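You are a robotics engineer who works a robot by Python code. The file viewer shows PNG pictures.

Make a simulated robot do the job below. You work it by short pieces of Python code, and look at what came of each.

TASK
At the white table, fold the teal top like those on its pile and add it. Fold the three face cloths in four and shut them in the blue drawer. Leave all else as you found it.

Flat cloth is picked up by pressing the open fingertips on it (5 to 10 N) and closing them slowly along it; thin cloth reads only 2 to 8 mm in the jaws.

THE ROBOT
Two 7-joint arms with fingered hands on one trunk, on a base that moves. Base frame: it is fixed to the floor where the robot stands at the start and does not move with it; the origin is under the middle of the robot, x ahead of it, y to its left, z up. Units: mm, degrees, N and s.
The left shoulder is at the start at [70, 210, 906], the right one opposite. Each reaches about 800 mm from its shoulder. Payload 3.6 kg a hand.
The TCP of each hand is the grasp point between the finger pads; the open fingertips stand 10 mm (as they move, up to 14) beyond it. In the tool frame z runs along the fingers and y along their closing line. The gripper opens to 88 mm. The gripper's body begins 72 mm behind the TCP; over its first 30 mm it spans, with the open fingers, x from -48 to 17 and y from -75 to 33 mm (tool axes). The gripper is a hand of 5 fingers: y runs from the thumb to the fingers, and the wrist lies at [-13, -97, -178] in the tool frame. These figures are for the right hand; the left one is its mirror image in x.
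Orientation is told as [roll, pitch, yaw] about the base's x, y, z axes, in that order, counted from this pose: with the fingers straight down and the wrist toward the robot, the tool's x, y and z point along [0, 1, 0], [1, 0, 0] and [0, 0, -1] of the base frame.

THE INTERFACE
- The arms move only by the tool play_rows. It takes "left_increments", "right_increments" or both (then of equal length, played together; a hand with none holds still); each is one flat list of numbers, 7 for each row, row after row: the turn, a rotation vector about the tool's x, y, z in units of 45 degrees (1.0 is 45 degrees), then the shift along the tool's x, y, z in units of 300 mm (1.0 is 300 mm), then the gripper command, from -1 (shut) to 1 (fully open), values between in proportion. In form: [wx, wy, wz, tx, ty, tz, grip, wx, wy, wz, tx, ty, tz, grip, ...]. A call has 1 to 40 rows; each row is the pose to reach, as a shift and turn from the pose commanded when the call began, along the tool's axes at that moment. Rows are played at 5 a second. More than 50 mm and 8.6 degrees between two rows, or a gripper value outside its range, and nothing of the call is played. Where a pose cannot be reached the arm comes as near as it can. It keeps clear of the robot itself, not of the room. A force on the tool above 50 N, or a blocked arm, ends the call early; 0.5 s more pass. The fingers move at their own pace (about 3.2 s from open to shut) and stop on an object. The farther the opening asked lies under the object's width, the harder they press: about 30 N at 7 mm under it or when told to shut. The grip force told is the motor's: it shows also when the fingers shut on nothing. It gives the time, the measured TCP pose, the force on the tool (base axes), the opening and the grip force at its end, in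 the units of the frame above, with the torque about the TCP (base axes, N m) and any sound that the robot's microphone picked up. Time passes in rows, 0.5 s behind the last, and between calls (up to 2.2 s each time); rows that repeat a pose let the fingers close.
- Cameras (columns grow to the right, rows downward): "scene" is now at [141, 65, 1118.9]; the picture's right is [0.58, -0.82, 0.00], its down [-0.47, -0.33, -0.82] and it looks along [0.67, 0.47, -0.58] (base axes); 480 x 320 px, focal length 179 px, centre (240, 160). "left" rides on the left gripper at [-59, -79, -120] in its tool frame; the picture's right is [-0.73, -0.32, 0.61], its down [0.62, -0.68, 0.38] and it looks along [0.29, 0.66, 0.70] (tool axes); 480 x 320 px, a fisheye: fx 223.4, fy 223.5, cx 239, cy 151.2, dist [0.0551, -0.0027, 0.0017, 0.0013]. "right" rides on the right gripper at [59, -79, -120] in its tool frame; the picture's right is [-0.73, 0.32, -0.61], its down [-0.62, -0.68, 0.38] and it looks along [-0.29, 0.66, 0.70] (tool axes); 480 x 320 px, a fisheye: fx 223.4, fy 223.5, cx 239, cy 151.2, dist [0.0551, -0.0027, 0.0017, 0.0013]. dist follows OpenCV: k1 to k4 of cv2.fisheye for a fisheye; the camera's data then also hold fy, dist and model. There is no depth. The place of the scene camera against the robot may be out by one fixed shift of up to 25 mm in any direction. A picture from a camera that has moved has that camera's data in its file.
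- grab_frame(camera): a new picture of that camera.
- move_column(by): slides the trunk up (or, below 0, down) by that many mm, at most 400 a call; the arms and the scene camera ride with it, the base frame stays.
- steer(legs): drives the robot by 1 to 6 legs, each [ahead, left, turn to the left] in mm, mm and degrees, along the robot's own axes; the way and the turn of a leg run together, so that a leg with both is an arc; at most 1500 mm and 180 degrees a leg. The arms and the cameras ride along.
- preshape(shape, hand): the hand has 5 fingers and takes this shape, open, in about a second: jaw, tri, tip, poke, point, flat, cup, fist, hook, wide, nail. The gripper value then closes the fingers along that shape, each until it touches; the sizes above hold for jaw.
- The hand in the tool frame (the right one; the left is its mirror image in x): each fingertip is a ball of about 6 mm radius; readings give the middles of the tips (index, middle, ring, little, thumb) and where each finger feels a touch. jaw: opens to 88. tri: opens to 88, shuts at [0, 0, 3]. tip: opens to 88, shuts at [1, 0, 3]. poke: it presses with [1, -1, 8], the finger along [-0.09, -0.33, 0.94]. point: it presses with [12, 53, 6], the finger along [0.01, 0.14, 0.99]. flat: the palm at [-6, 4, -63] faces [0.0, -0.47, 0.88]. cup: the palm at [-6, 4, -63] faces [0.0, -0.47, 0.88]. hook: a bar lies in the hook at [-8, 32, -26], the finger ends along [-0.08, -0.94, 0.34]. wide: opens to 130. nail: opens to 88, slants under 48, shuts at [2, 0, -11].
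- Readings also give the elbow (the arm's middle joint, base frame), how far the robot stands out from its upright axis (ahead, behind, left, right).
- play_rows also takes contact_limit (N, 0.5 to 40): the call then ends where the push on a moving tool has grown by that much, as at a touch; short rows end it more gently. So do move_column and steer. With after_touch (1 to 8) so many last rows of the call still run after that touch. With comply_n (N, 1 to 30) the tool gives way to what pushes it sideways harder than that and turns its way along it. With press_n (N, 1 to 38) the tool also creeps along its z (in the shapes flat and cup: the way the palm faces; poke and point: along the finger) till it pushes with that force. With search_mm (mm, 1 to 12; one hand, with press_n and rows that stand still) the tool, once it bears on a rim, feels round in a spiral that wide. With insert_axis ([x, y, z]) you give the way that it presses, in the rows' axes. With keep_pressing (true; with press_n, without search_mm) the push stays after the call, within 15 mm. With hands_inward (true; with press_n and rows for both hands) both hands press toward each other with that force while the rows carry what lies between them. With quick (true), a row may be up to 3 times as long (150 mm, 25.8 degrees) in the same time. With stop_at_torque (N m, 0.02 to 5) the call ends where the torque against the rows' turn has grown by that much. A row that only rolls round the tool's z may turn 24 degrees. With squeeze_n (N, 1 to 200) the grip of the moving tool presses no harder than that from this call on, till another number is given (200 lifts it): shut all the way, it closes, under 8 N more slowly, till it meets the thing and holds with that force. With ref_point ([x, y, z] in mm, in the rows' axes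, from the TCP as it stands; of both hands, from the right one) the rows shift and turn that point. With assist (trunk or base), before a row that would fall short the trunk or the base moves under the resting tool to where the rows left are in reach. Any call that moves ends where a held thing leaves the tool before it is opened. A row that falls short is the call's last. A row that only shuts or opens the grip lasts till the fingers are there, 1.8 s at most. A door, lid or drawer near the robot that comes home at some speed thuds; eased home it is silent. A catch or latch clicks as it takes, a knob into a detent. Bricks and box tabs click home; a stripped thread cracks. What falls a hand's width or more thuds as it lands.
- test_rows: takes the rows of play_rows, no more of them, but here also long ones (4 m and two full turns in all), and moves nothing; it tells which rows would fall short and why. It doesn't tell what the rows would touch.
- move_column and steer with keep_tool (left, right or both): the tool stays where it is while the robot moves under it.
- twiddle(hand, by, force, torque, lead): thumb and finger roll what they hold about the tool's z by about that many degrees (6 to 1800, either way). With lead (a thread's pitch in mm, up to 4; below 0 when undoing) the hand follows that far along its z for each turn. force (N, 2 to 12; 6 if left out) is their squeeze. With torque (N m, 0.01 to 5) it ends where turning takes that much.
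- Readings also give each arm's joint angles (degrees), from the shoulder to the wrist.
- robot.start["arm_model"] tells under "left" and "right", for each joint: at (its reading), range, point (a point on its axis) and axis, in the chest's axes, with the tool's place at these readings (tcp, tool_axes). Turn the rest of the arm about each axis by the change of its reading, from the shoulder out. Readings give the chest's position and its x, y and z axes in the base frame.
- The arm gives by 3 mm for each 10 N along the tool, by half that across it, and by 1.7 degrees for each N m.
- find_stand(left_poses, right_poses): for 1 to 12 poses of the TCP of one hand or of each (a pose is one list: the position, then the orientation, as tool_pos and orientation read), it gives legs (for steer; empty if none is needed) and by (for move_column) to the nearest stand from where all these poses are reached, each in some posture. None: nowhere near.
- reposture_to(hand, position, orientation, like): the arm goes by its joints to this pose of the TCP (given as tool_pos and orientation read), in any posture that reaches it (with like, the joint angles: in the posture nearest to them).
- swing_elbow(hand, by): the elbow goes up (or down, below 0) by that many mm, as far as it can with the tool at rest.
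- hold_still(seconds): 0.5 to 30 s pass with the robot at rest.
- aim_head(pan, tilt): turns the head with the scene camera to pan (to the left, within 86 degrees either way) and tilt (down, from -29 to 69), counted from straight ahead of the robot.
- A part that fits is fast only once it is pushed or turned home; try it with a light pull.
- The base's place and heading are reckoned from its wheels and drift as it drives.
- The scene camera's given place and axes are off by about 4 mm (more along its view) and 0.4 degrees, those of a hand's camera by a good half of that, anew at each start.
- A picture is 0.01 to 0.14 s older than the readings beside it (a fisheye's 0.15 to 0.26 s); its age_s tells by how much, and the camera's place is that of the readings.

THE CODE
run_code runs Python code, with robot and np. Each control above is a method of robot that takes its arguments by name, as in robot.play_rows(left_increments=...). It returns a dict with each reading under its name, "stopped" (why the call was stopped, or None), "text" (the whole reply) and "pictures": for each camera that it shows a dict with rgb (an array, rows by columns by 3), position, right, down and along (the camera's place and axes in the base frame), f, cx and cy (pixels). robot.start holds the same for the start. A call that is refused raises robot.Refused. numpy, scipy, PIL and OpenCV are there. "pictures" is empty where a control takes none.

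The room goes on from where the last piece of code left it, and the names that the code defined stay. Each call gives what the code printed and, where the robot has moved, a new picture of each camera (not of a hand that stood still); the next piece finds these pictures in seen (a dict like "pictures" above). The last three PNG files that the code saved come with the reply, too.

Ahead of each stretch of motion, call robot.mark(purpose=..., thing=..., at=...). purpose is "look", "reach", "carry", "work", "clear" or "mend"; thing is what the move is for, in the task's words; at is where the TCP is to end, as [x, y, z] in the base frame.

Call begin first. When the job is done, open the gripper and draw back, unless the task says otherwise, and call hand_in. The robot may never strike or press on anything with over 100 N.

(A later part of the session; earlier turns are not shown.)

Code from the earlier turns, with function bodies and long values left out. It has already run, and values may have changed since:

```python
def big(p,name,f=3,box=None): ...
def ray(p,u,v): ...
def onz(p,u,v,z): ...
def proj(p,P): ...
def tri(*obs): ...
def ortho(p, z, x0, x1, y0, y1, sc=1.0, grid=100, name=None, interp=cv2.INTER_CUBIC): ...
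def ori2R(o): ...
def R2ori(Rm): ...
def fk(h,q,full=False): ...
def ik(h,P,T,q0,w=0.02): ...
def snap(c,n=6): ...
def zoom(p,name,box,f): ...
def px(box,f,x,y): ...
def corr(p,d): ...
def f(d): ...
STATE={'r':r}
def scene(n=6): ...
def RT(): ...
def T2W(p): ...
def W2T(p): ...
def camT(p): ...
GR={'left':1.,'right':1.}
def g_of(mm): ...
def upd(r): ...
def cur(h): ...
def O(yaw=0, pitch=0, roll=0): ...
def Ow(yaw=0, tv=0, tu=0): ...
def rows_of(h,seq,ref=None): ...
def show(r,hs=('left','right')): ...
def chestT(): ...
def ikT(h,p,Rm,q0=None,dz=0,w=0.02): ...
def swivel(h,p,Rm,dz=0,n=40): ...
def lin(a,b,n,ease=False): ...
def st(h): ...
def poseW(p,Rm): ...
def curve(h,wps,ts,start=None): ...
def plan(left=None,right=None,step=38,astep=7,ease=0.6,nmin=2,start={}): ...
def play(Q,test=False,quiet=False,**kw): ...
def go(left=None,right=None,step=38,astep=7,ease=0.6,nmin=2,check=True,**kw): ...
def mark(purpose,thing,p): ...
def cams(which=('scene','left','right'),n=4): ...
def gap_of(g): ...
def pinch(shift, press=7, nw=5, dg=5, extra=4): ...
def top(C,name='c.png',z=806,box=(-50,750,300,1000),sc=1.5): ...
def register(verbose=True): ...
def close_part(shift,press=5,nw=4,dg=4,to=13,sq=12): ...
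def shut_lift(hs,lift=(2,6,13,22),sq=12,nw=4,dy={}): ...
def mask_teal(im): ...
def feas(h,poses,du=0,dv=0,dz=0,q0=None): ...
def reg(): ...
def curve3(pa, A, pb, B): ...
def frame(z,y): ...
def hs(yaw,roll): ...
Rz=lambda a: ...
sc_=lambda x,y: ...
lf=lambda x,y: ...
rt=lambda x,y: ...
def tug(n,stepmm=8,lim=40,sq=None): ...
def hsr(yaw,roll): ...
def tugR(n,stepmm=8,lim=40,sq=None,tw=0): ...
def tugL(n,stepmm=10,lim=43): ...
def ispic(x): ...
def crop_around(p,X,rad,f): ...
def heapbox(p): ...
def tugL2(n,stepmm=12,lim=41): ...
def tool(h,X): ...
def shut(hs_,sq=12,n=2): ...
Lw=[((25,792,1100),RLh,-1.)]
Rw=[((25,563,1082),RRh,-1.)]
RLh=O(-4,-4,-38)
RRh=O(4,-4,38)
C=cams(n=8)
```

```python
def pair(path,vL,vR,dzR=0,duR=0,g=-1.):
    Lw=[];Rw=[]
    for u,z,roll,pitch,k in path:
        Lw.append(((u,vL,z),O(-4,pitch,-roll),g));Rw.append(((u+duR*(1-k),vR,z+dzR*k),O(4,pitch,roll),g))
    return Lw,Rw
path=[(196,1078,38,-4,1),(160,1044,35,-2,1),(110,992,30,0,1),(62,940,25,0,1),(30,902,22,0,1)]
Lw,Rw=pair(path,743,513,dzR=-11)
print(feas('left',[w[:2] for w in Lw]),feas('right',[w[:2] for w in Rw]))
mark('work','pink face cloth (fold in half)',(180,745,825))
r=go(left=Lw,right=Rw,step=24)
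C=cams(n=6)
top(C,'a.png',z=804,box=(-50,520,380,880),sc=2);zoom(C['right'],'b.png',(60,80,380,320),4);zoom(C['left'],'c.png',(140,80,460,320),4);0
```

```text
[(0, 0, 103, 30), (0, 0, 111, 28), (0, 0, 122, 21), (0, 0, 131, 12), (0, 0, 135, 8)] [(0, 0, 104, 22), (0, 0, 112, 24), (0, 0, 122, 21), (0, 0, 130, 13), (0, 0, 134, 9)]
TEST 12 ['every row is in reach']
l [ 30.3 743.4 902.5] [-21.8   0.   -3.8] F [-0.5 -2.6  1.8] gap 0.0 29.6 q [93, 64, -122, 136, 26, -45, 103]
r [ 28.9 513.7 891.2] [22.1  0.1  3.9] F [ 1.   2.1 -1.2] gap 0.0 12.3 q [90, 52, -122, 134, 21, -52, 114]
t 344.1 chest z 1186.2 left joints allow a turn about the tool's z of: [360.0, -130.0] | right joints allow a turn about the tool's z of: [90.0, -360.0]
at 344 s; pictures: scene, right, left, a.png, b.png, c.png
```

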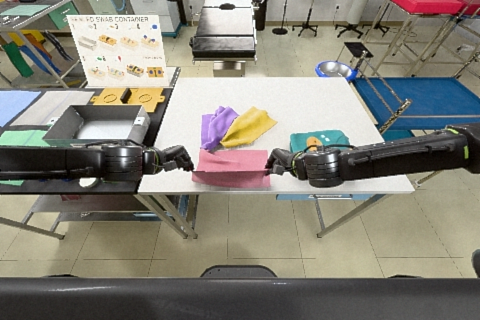

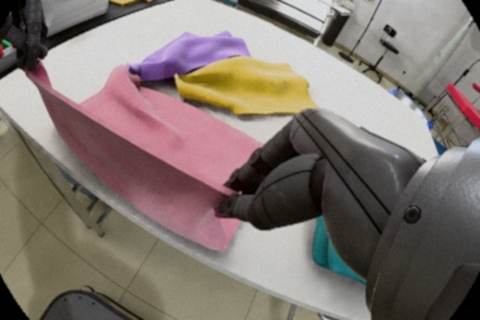

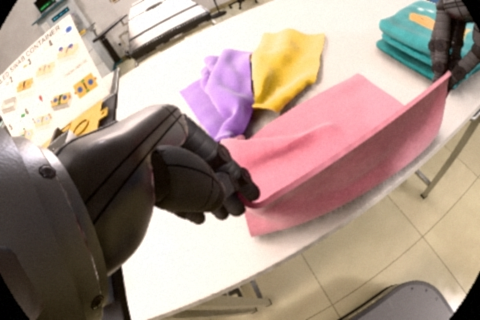

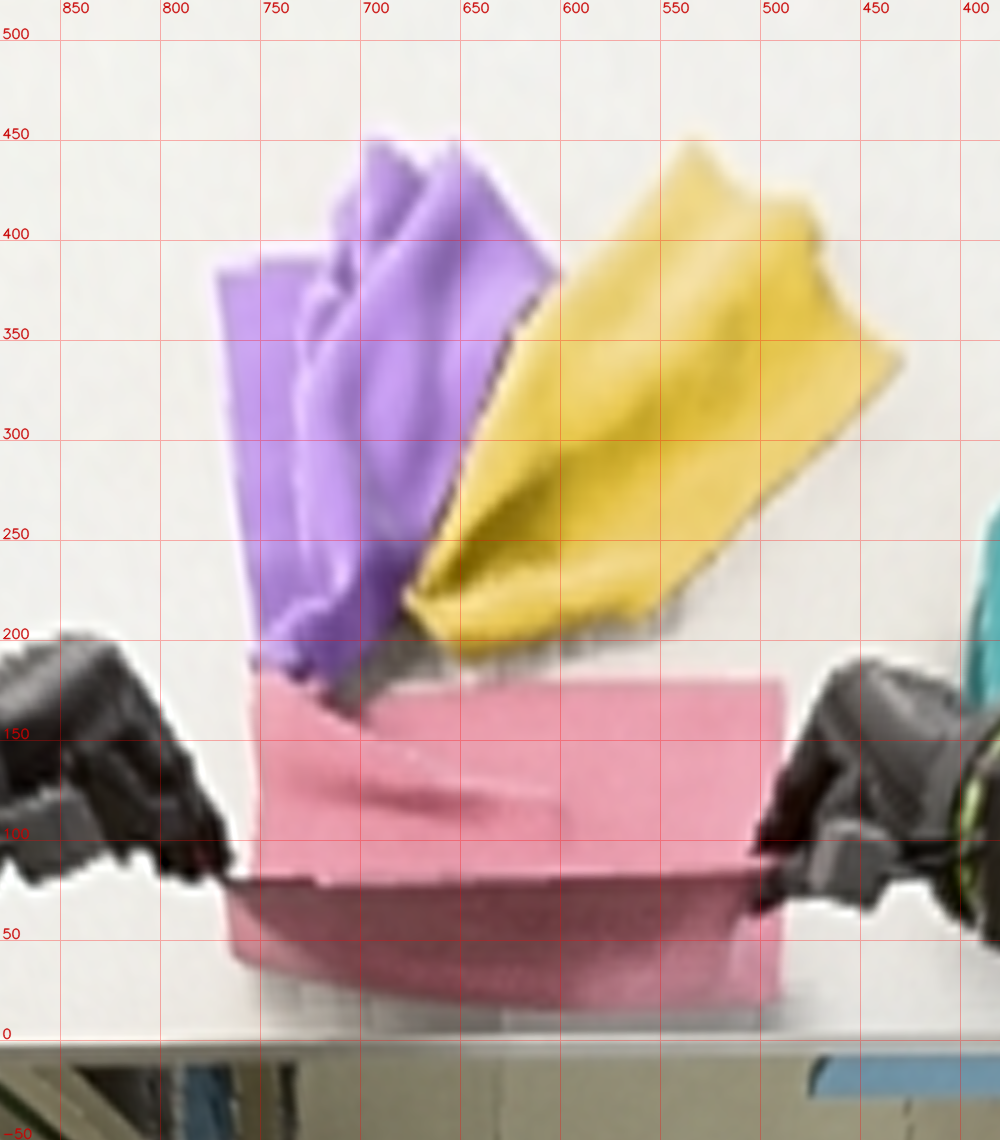

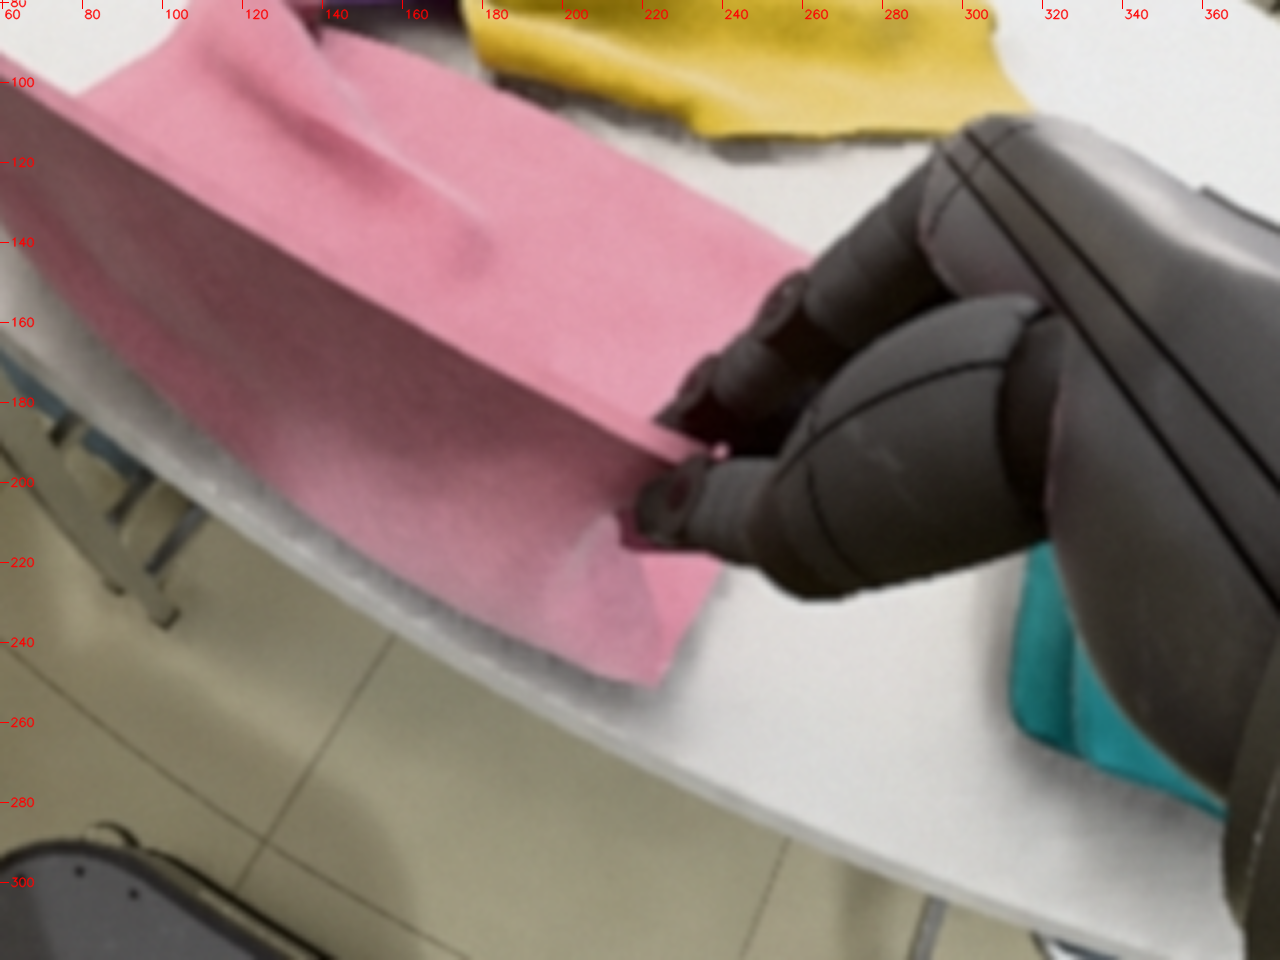

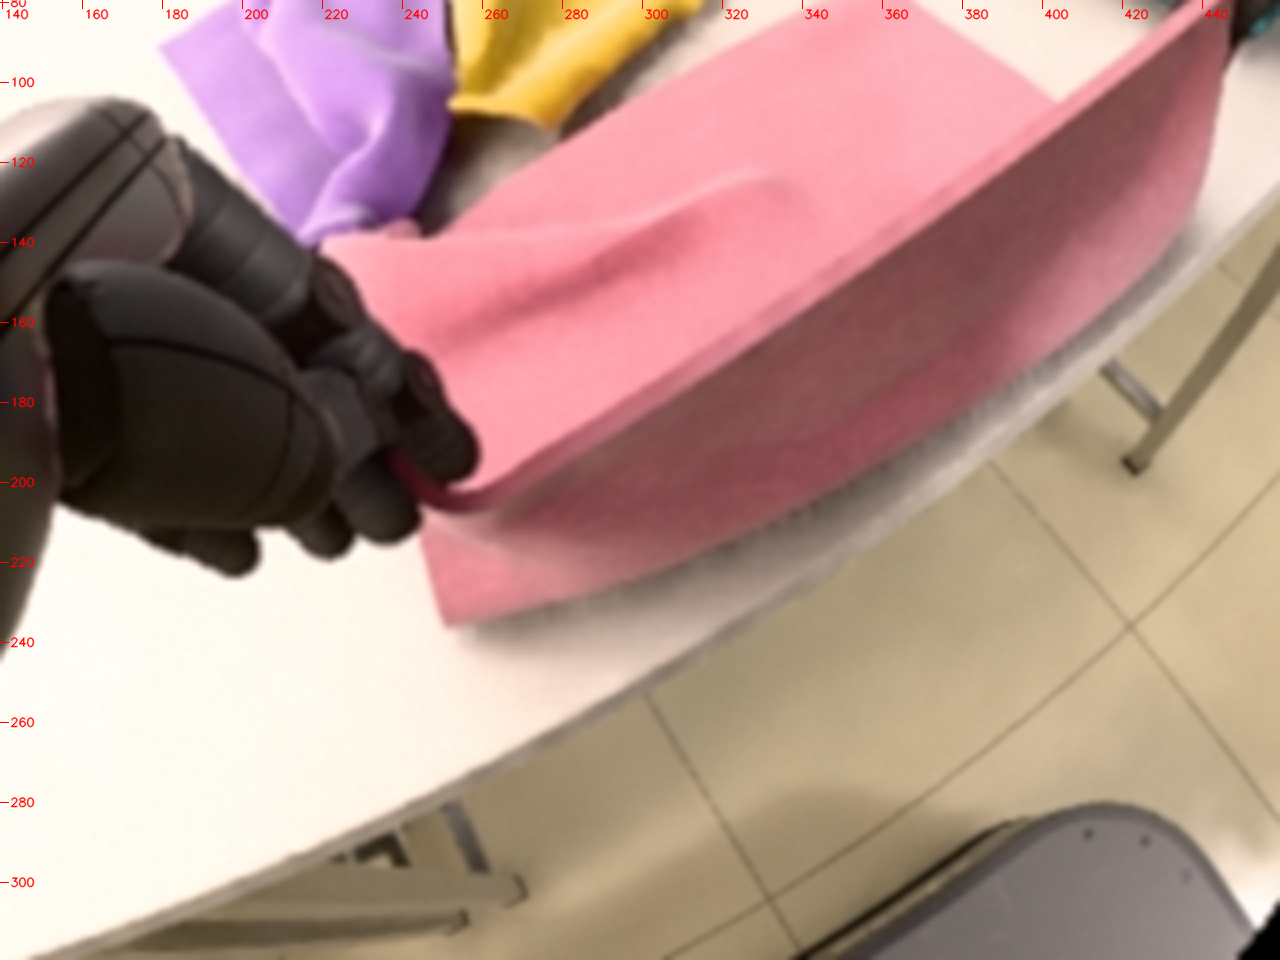

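```python
C=cams(n=20)
zoom(C['right'],'a.png',(100,40,210,125),11);zoom(C['left'],'b.png',(190,85,290,170),12);zoom(C['scene'],'c.png',(185,95,285,170),12);0
```

```text
at 344 s; pictures: a.png, b.png, c.png
```

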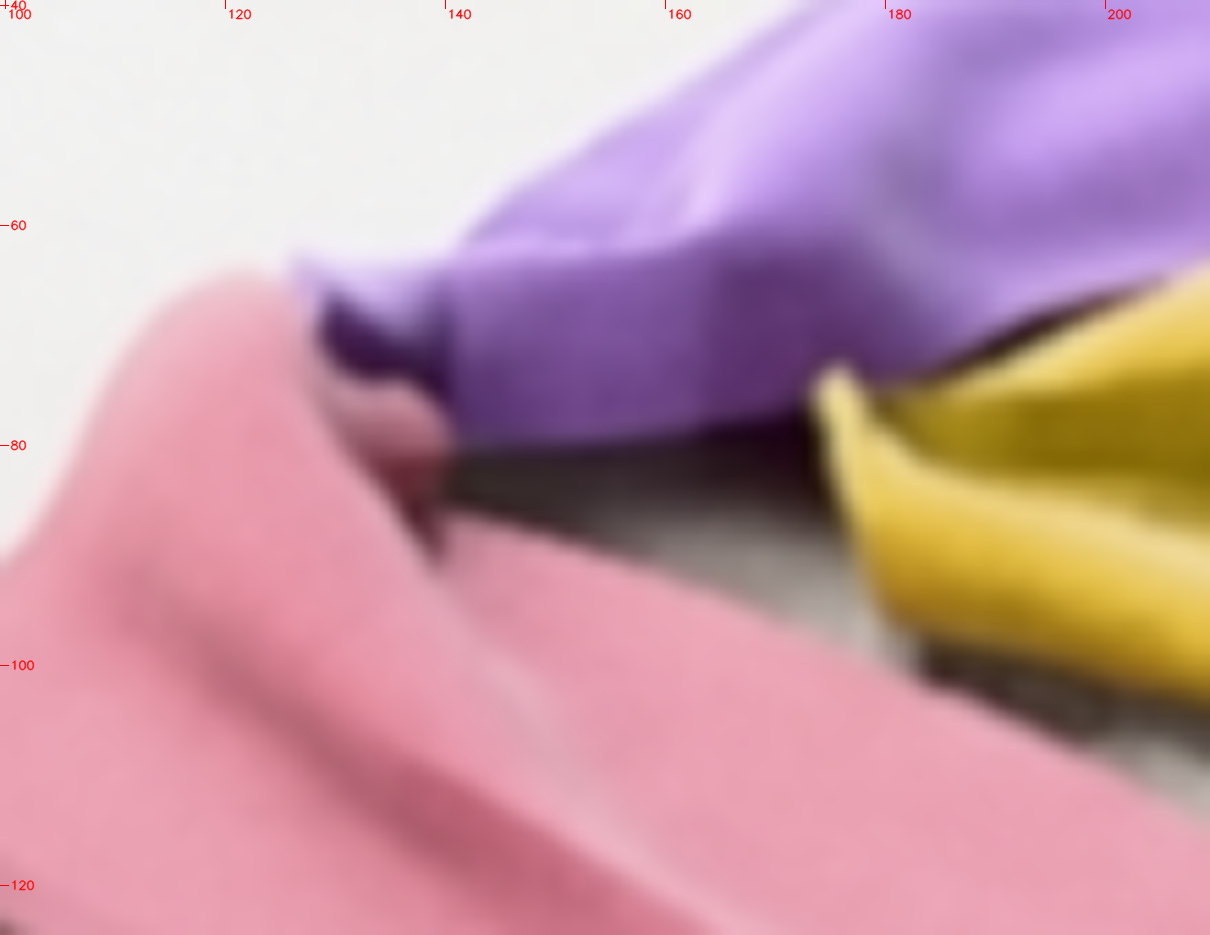

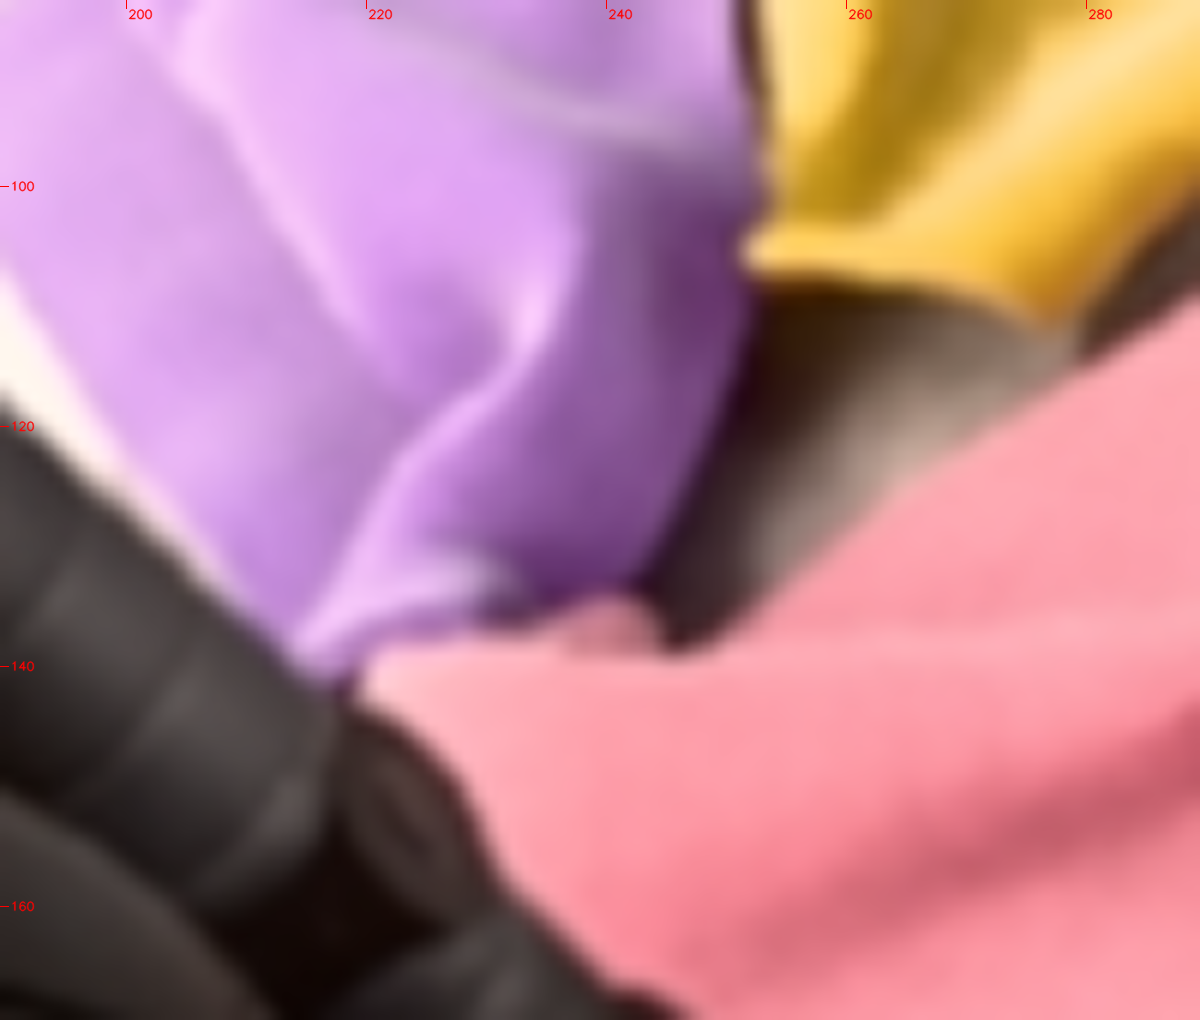

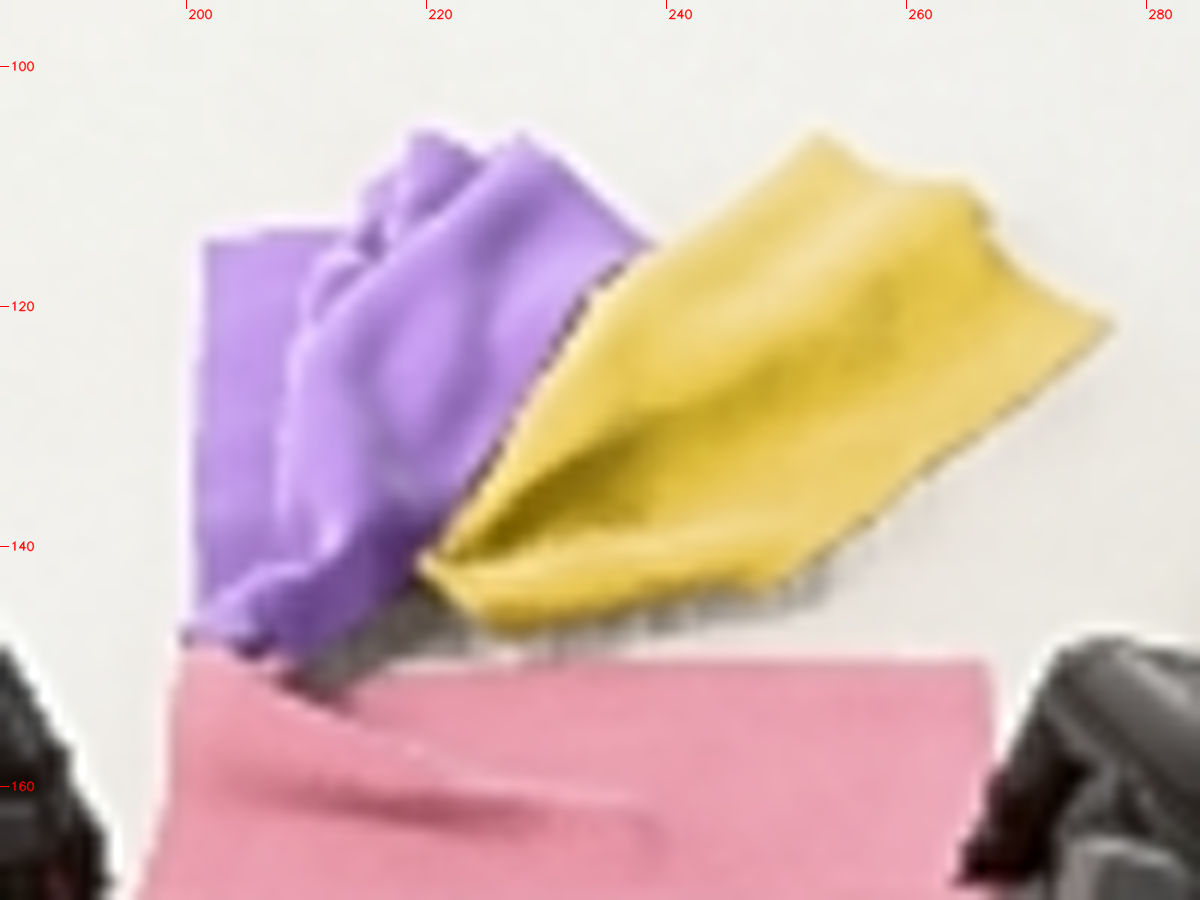

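```python
Lw=[((62,744,912),O(-4,2,-20),-1.),((125,745,890),O(-4,6,-16),-1.),((176,746,846),O(-4,10,-12),-1.)]
Rw=[((58,513,902),O(4,2,20),-1.),((118,514,872),O(4,6,16),-1.),((168,515,823),O(4,10,12),-1.)]
print(feas('left',[w[:2] for w in Lw]),feas('right',[w[:2] for w in Rw]))
r=go(left=Lw,right=Rw,step=20)
C=cams(n=8)
top(C,'a.png',z=810,box=(-20,330,430,830),sc=3);zoom(C['right'],'b.png',(60,80,380,320),4);zoom(C['left'],'c.png',(140,80,460,320),4);0
```

```text
[(0, 0, 129, 14), (0, 0, 111, 23), (0, 0, 92, 22)] [(0, 0, 128, 15), (0, 0, 111, 23), (0, 0, 91, 22)]
TEST 9 ['every row is in reach']
l [175.8 744.8 846.2] [-12.   10.1  -4. ] F [-0.6 -3.3  1.1] gap 0.0 29.9 q [94, 38, -125, 94, 66, -35, 73]
r [168.9 514.7 823.7] [11.9 10.   3.8] F [ 0.1  1.8 -1. ] gap 0.0 13.7 q [92, 29, -125, 92, 59, -36, 86]
t 346.4 chest z 1184.5 left joints allow a turn about the tool's z of: [10.0, -100.0] | right joints allow a turn about the tool's z of: [100.0, -20.0]
at 346 s; pictures: scene, right, left, a.png, b.png, c.png
```

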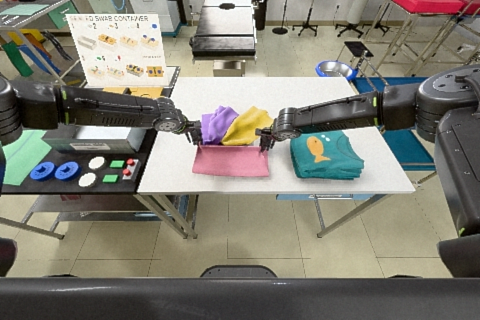

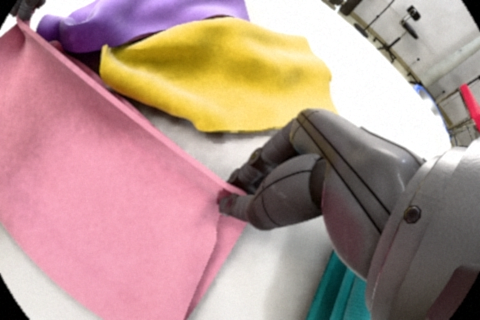

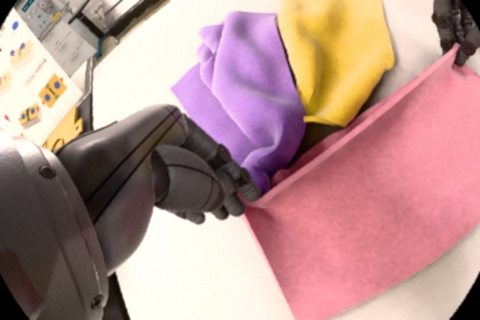

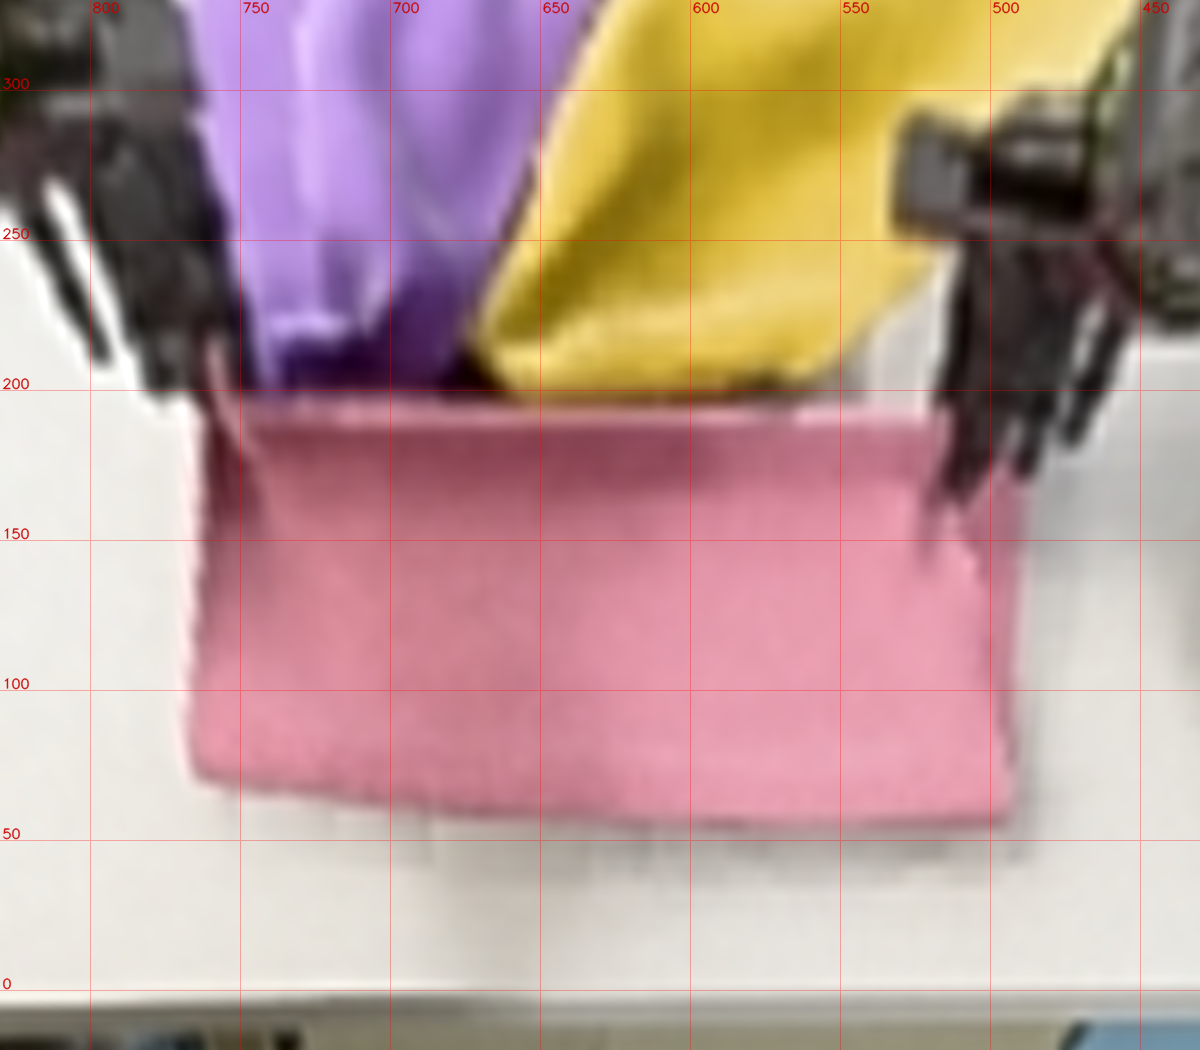

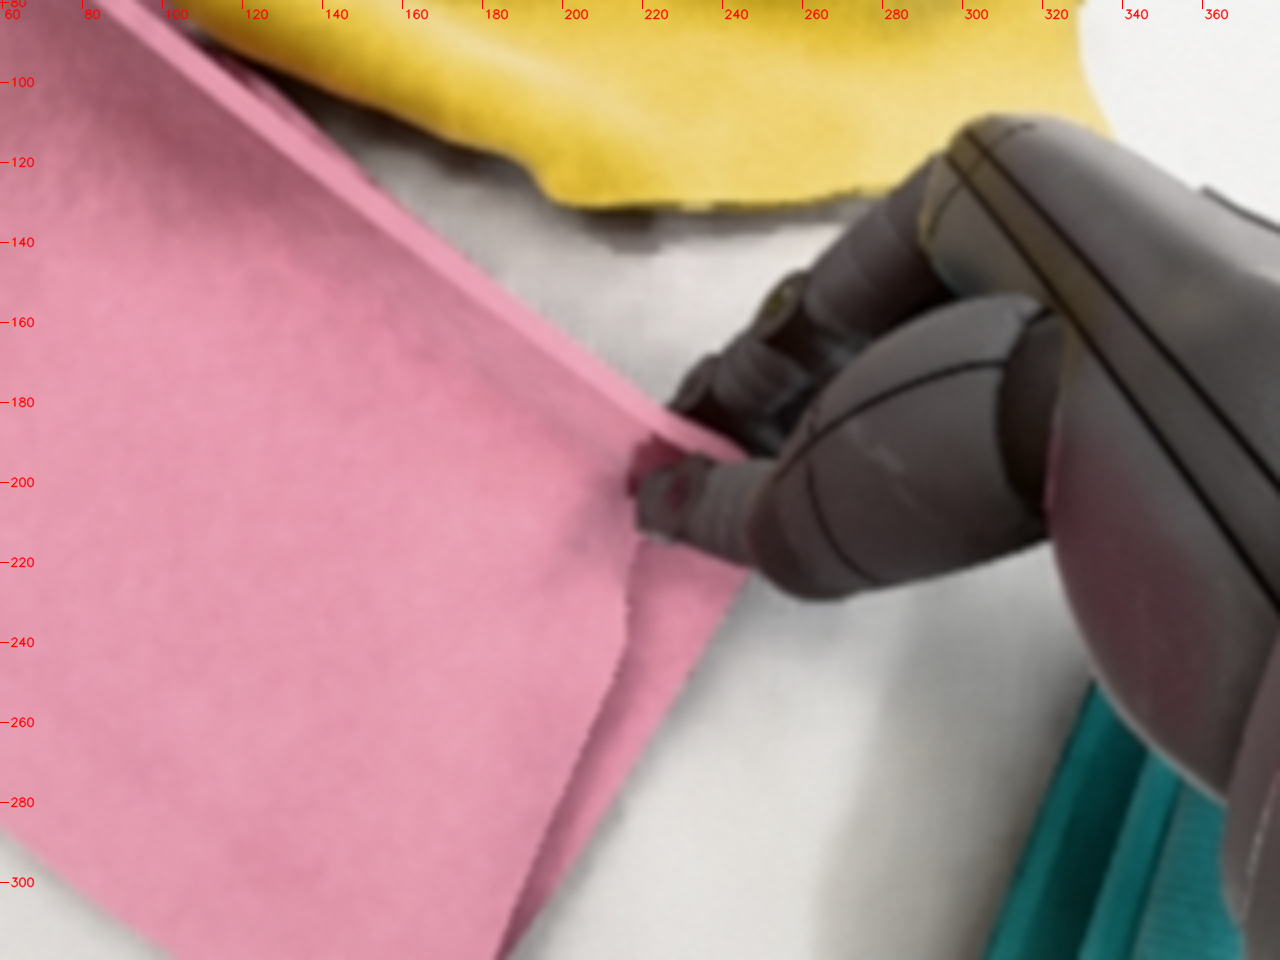

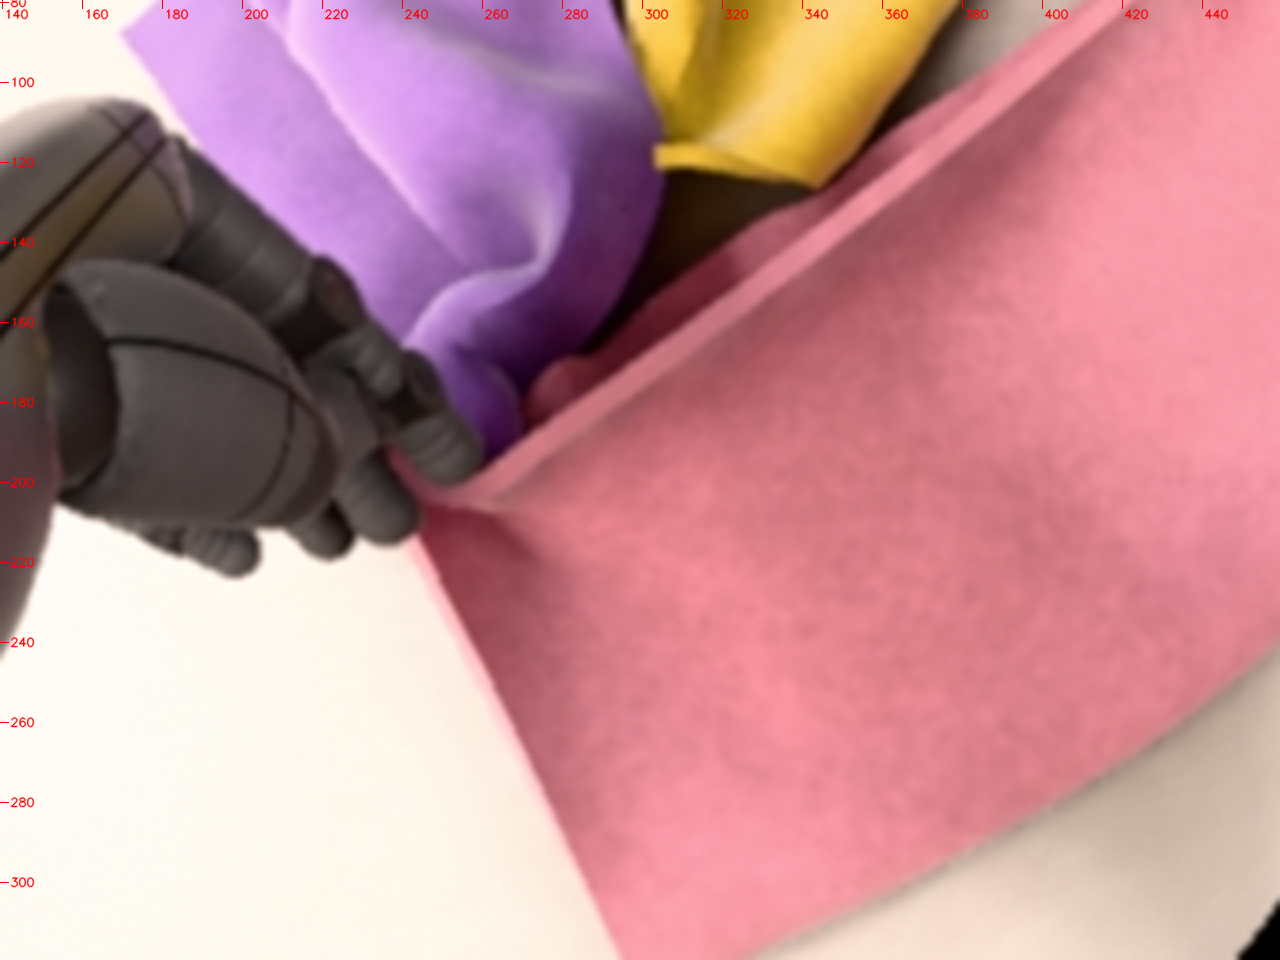

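```python
RL=O(-4,10,-12);RR=O(4,10,12)
r=go(left=[((168,743,840),RL,-1.)],right=[((161,511,820),RR,-1.)],step=10,check=False)
mark('clear','pink face cloth',(185,620,860))
def opn(gaps,n=2,sq=13):
    kw={h+'_increments':[0,0,0,0,0,0,g_of(g)]*n for h,g in gaps.items()}
    for h,g in gaps.items(): GR[h]=g_of(g)
    r=upd(robot.play_rows(squeeze_n=sq,**kw))
    for h in gaps: print(h,r[h+'_finger_gap'],r[h+'_fingertips'])
    return r
r=opn({'left':24,'right':22},1)
C=cams(n=6)
top(C,'a.png',z=810,box=(-20,330,430,830),sc=3);zoom(C['right'],'b.png',(100,100,340,300),4);zoom(C['left'],'c.png',(140,100,380,300),4);0
```

```text
l [168.5 743.3 839.6] [-12.  10.  -4.] F [-0.1 -4.3  1.2] gap 0.0 30.4 q [93, 38, -124, 95, 63, -35, 76]
r [161.4 511.4 820. ] [11.9 10.   4.2] F [1.6 2.6 0.7] gap 0.0 12.8 q [91, 30, -125, 94, 57, -36, 87]
t 347.3 chest z 1184.5 left joints allow a turn about the tool's z of: [10.0, -100.0] | right joints allow a turn about the tool's z of: [100.0, -20.0]
left 14.6 [[-4.6, -1.0, -3.6], [9.7, 0.7, -7.1], [22.6, 18.0, 0.3], [36.2, 20.8, -10.5], [1.2, 6.0, -5.2]]
right 22.3 [[6.1, 16.1, 3.7], [-8.9, 17.1, 3.1], [-22.9, 17.9, -0.5], [-35.0, 19.3, -11.2], [-1.2, -18.2, 2.4]]
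at 354 s; pictures: scene, right, left, a.png, b.png, c.png
```

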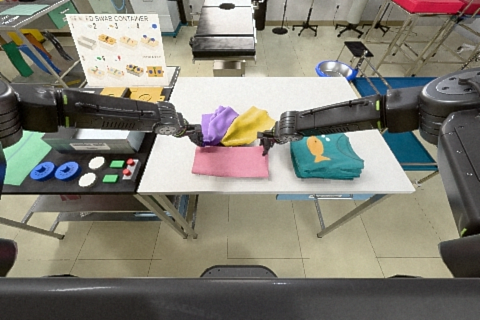

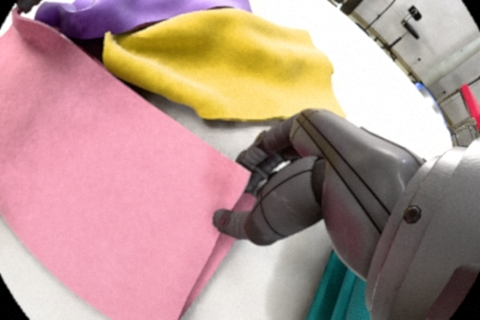

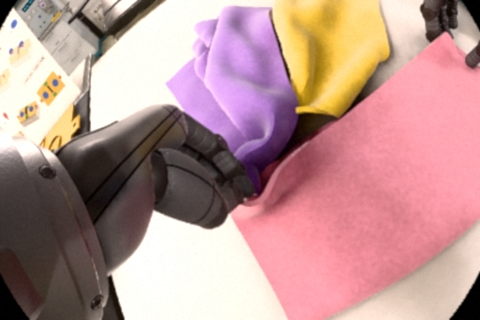

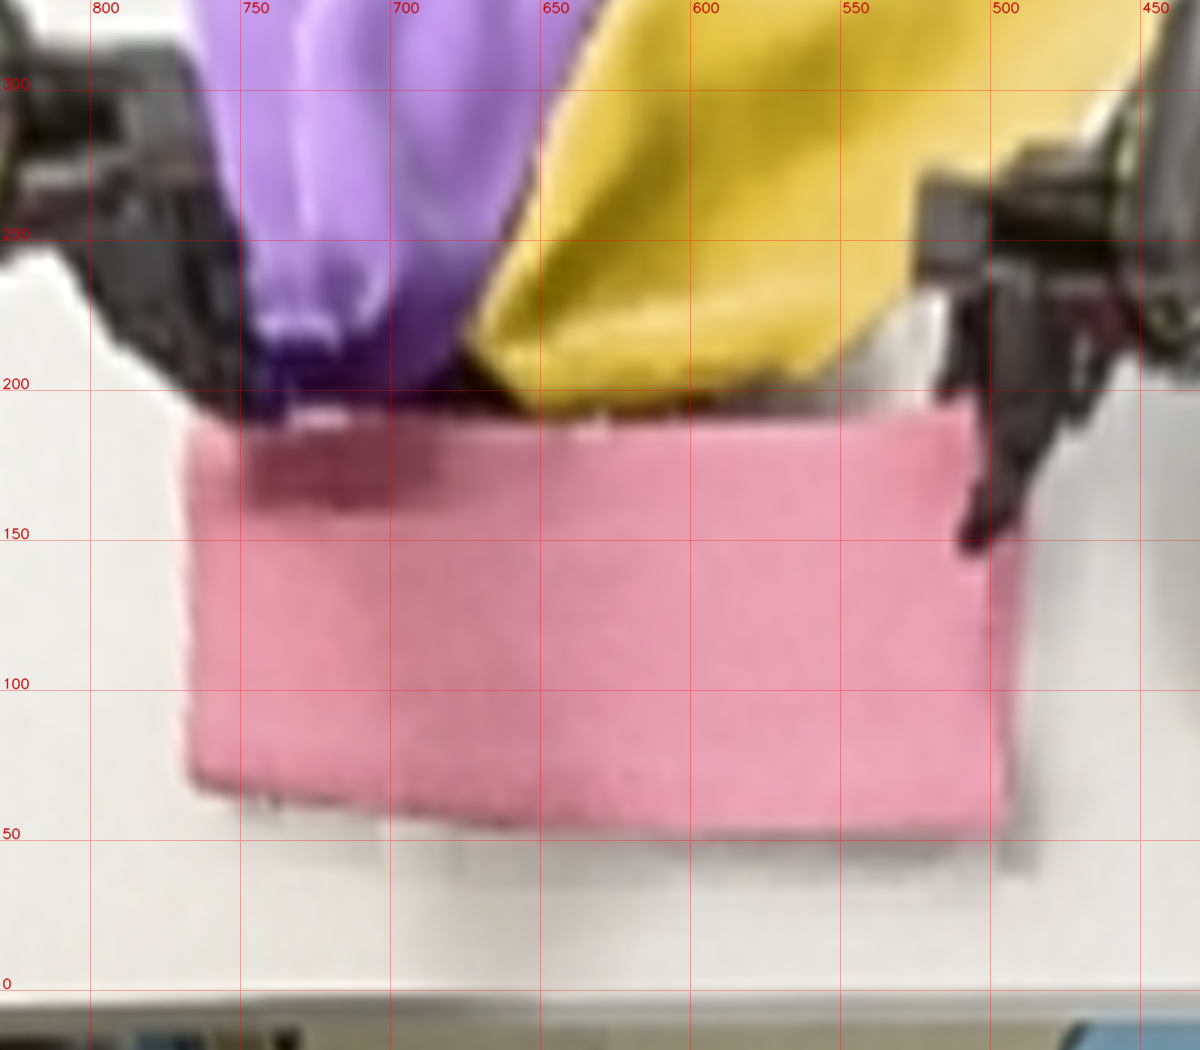

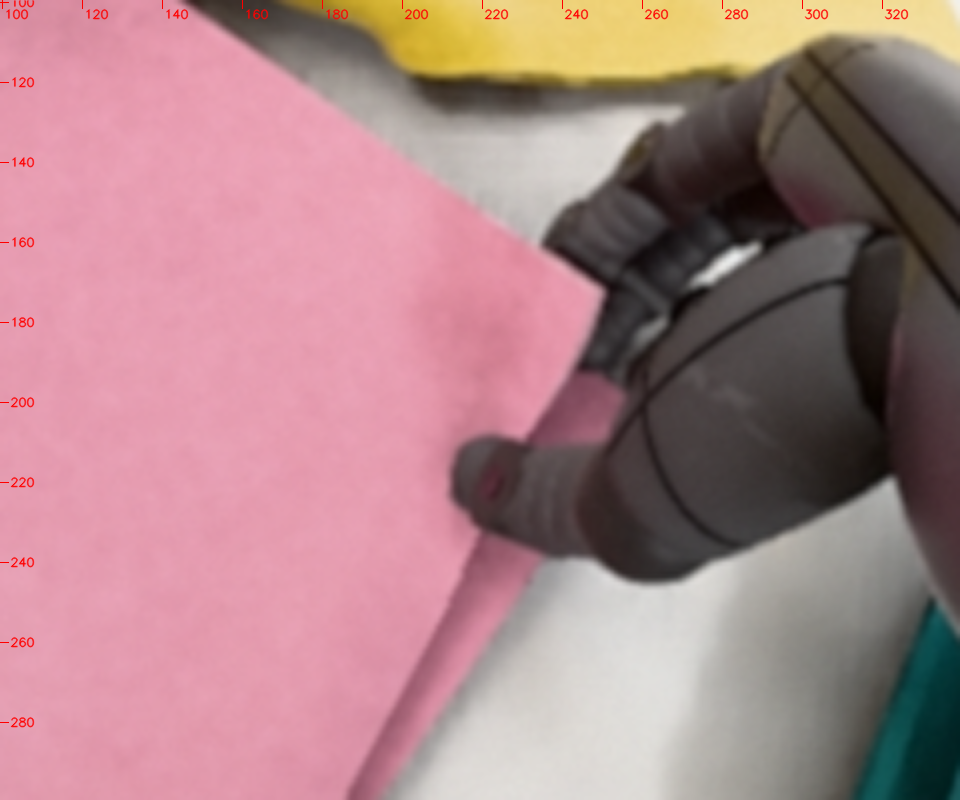

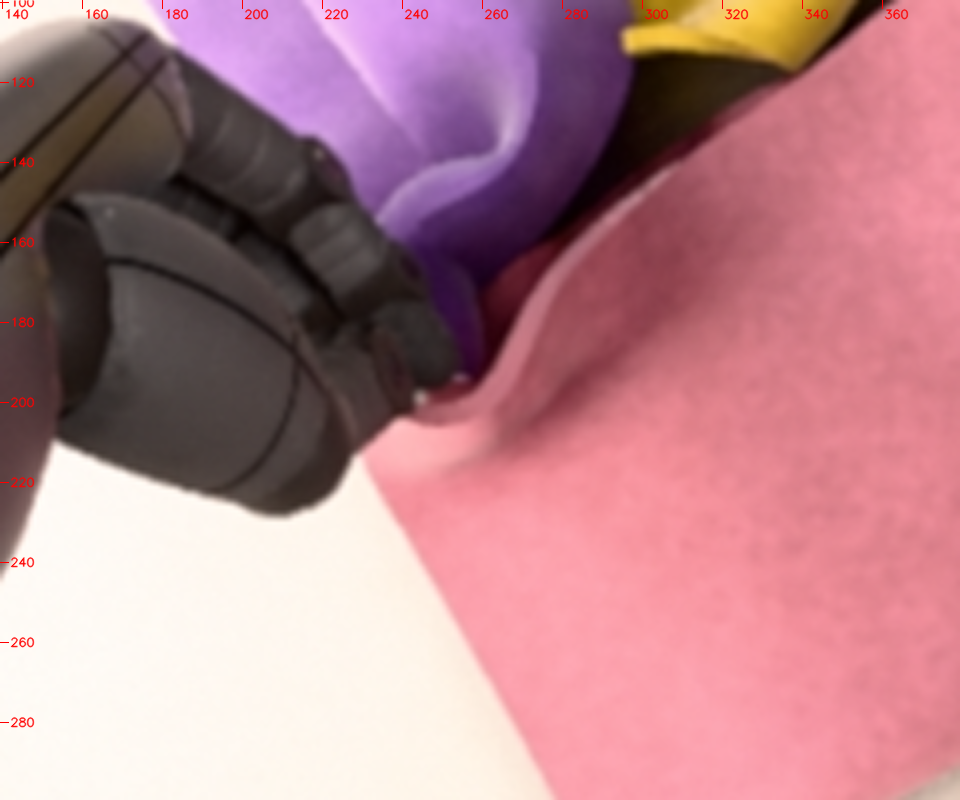

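```python
r=go(left=[((172,745,848),RL,g_of(40)),((174,746,852),RL,g_of(60))],right=[((172,509,822),RR,g_of(26)),((190,505,838),RR,g_of(30))],step=8,check=False,nmin=4)
print(r['left_fingertips'])
C=cams(n=6)
top(C,'a.png',z=810,box=(-20,330,430,830),sc=3);zoom(C['left'],'c.png',(140,100,380,300),4);0
```

```text
l [174.1 746.4 851.8] [-11.9  10.   -4. ] F [-0.8 -0.7  0.3] gap 54.2 0.0 q [96, 38, -125, 95, 67, -35, 73]
r [190.1 505.9 837.8] [11.9  9.6  3.7] F [ 0.8 -0.1 -1.4] gap 28.3 0.0 q [93, 30, -124, 88, 66, -36, 78]
t 358.0 chest z 1182.8 left joints allow a turn about the tool's z of: [10.0, -100.0] | right joints allow a turn about the tool's z of: [90.0, -20.0]
[[-7.1, 29.1, 4.6], [10.2, 32.3, 4.0], [22.7, 35.1, 1.0], [35.3, 36.0, -9.1], [2.1, -30.4, 1.7]]
at 358 s; pictures: scene, right, left, a.png, c.png
```

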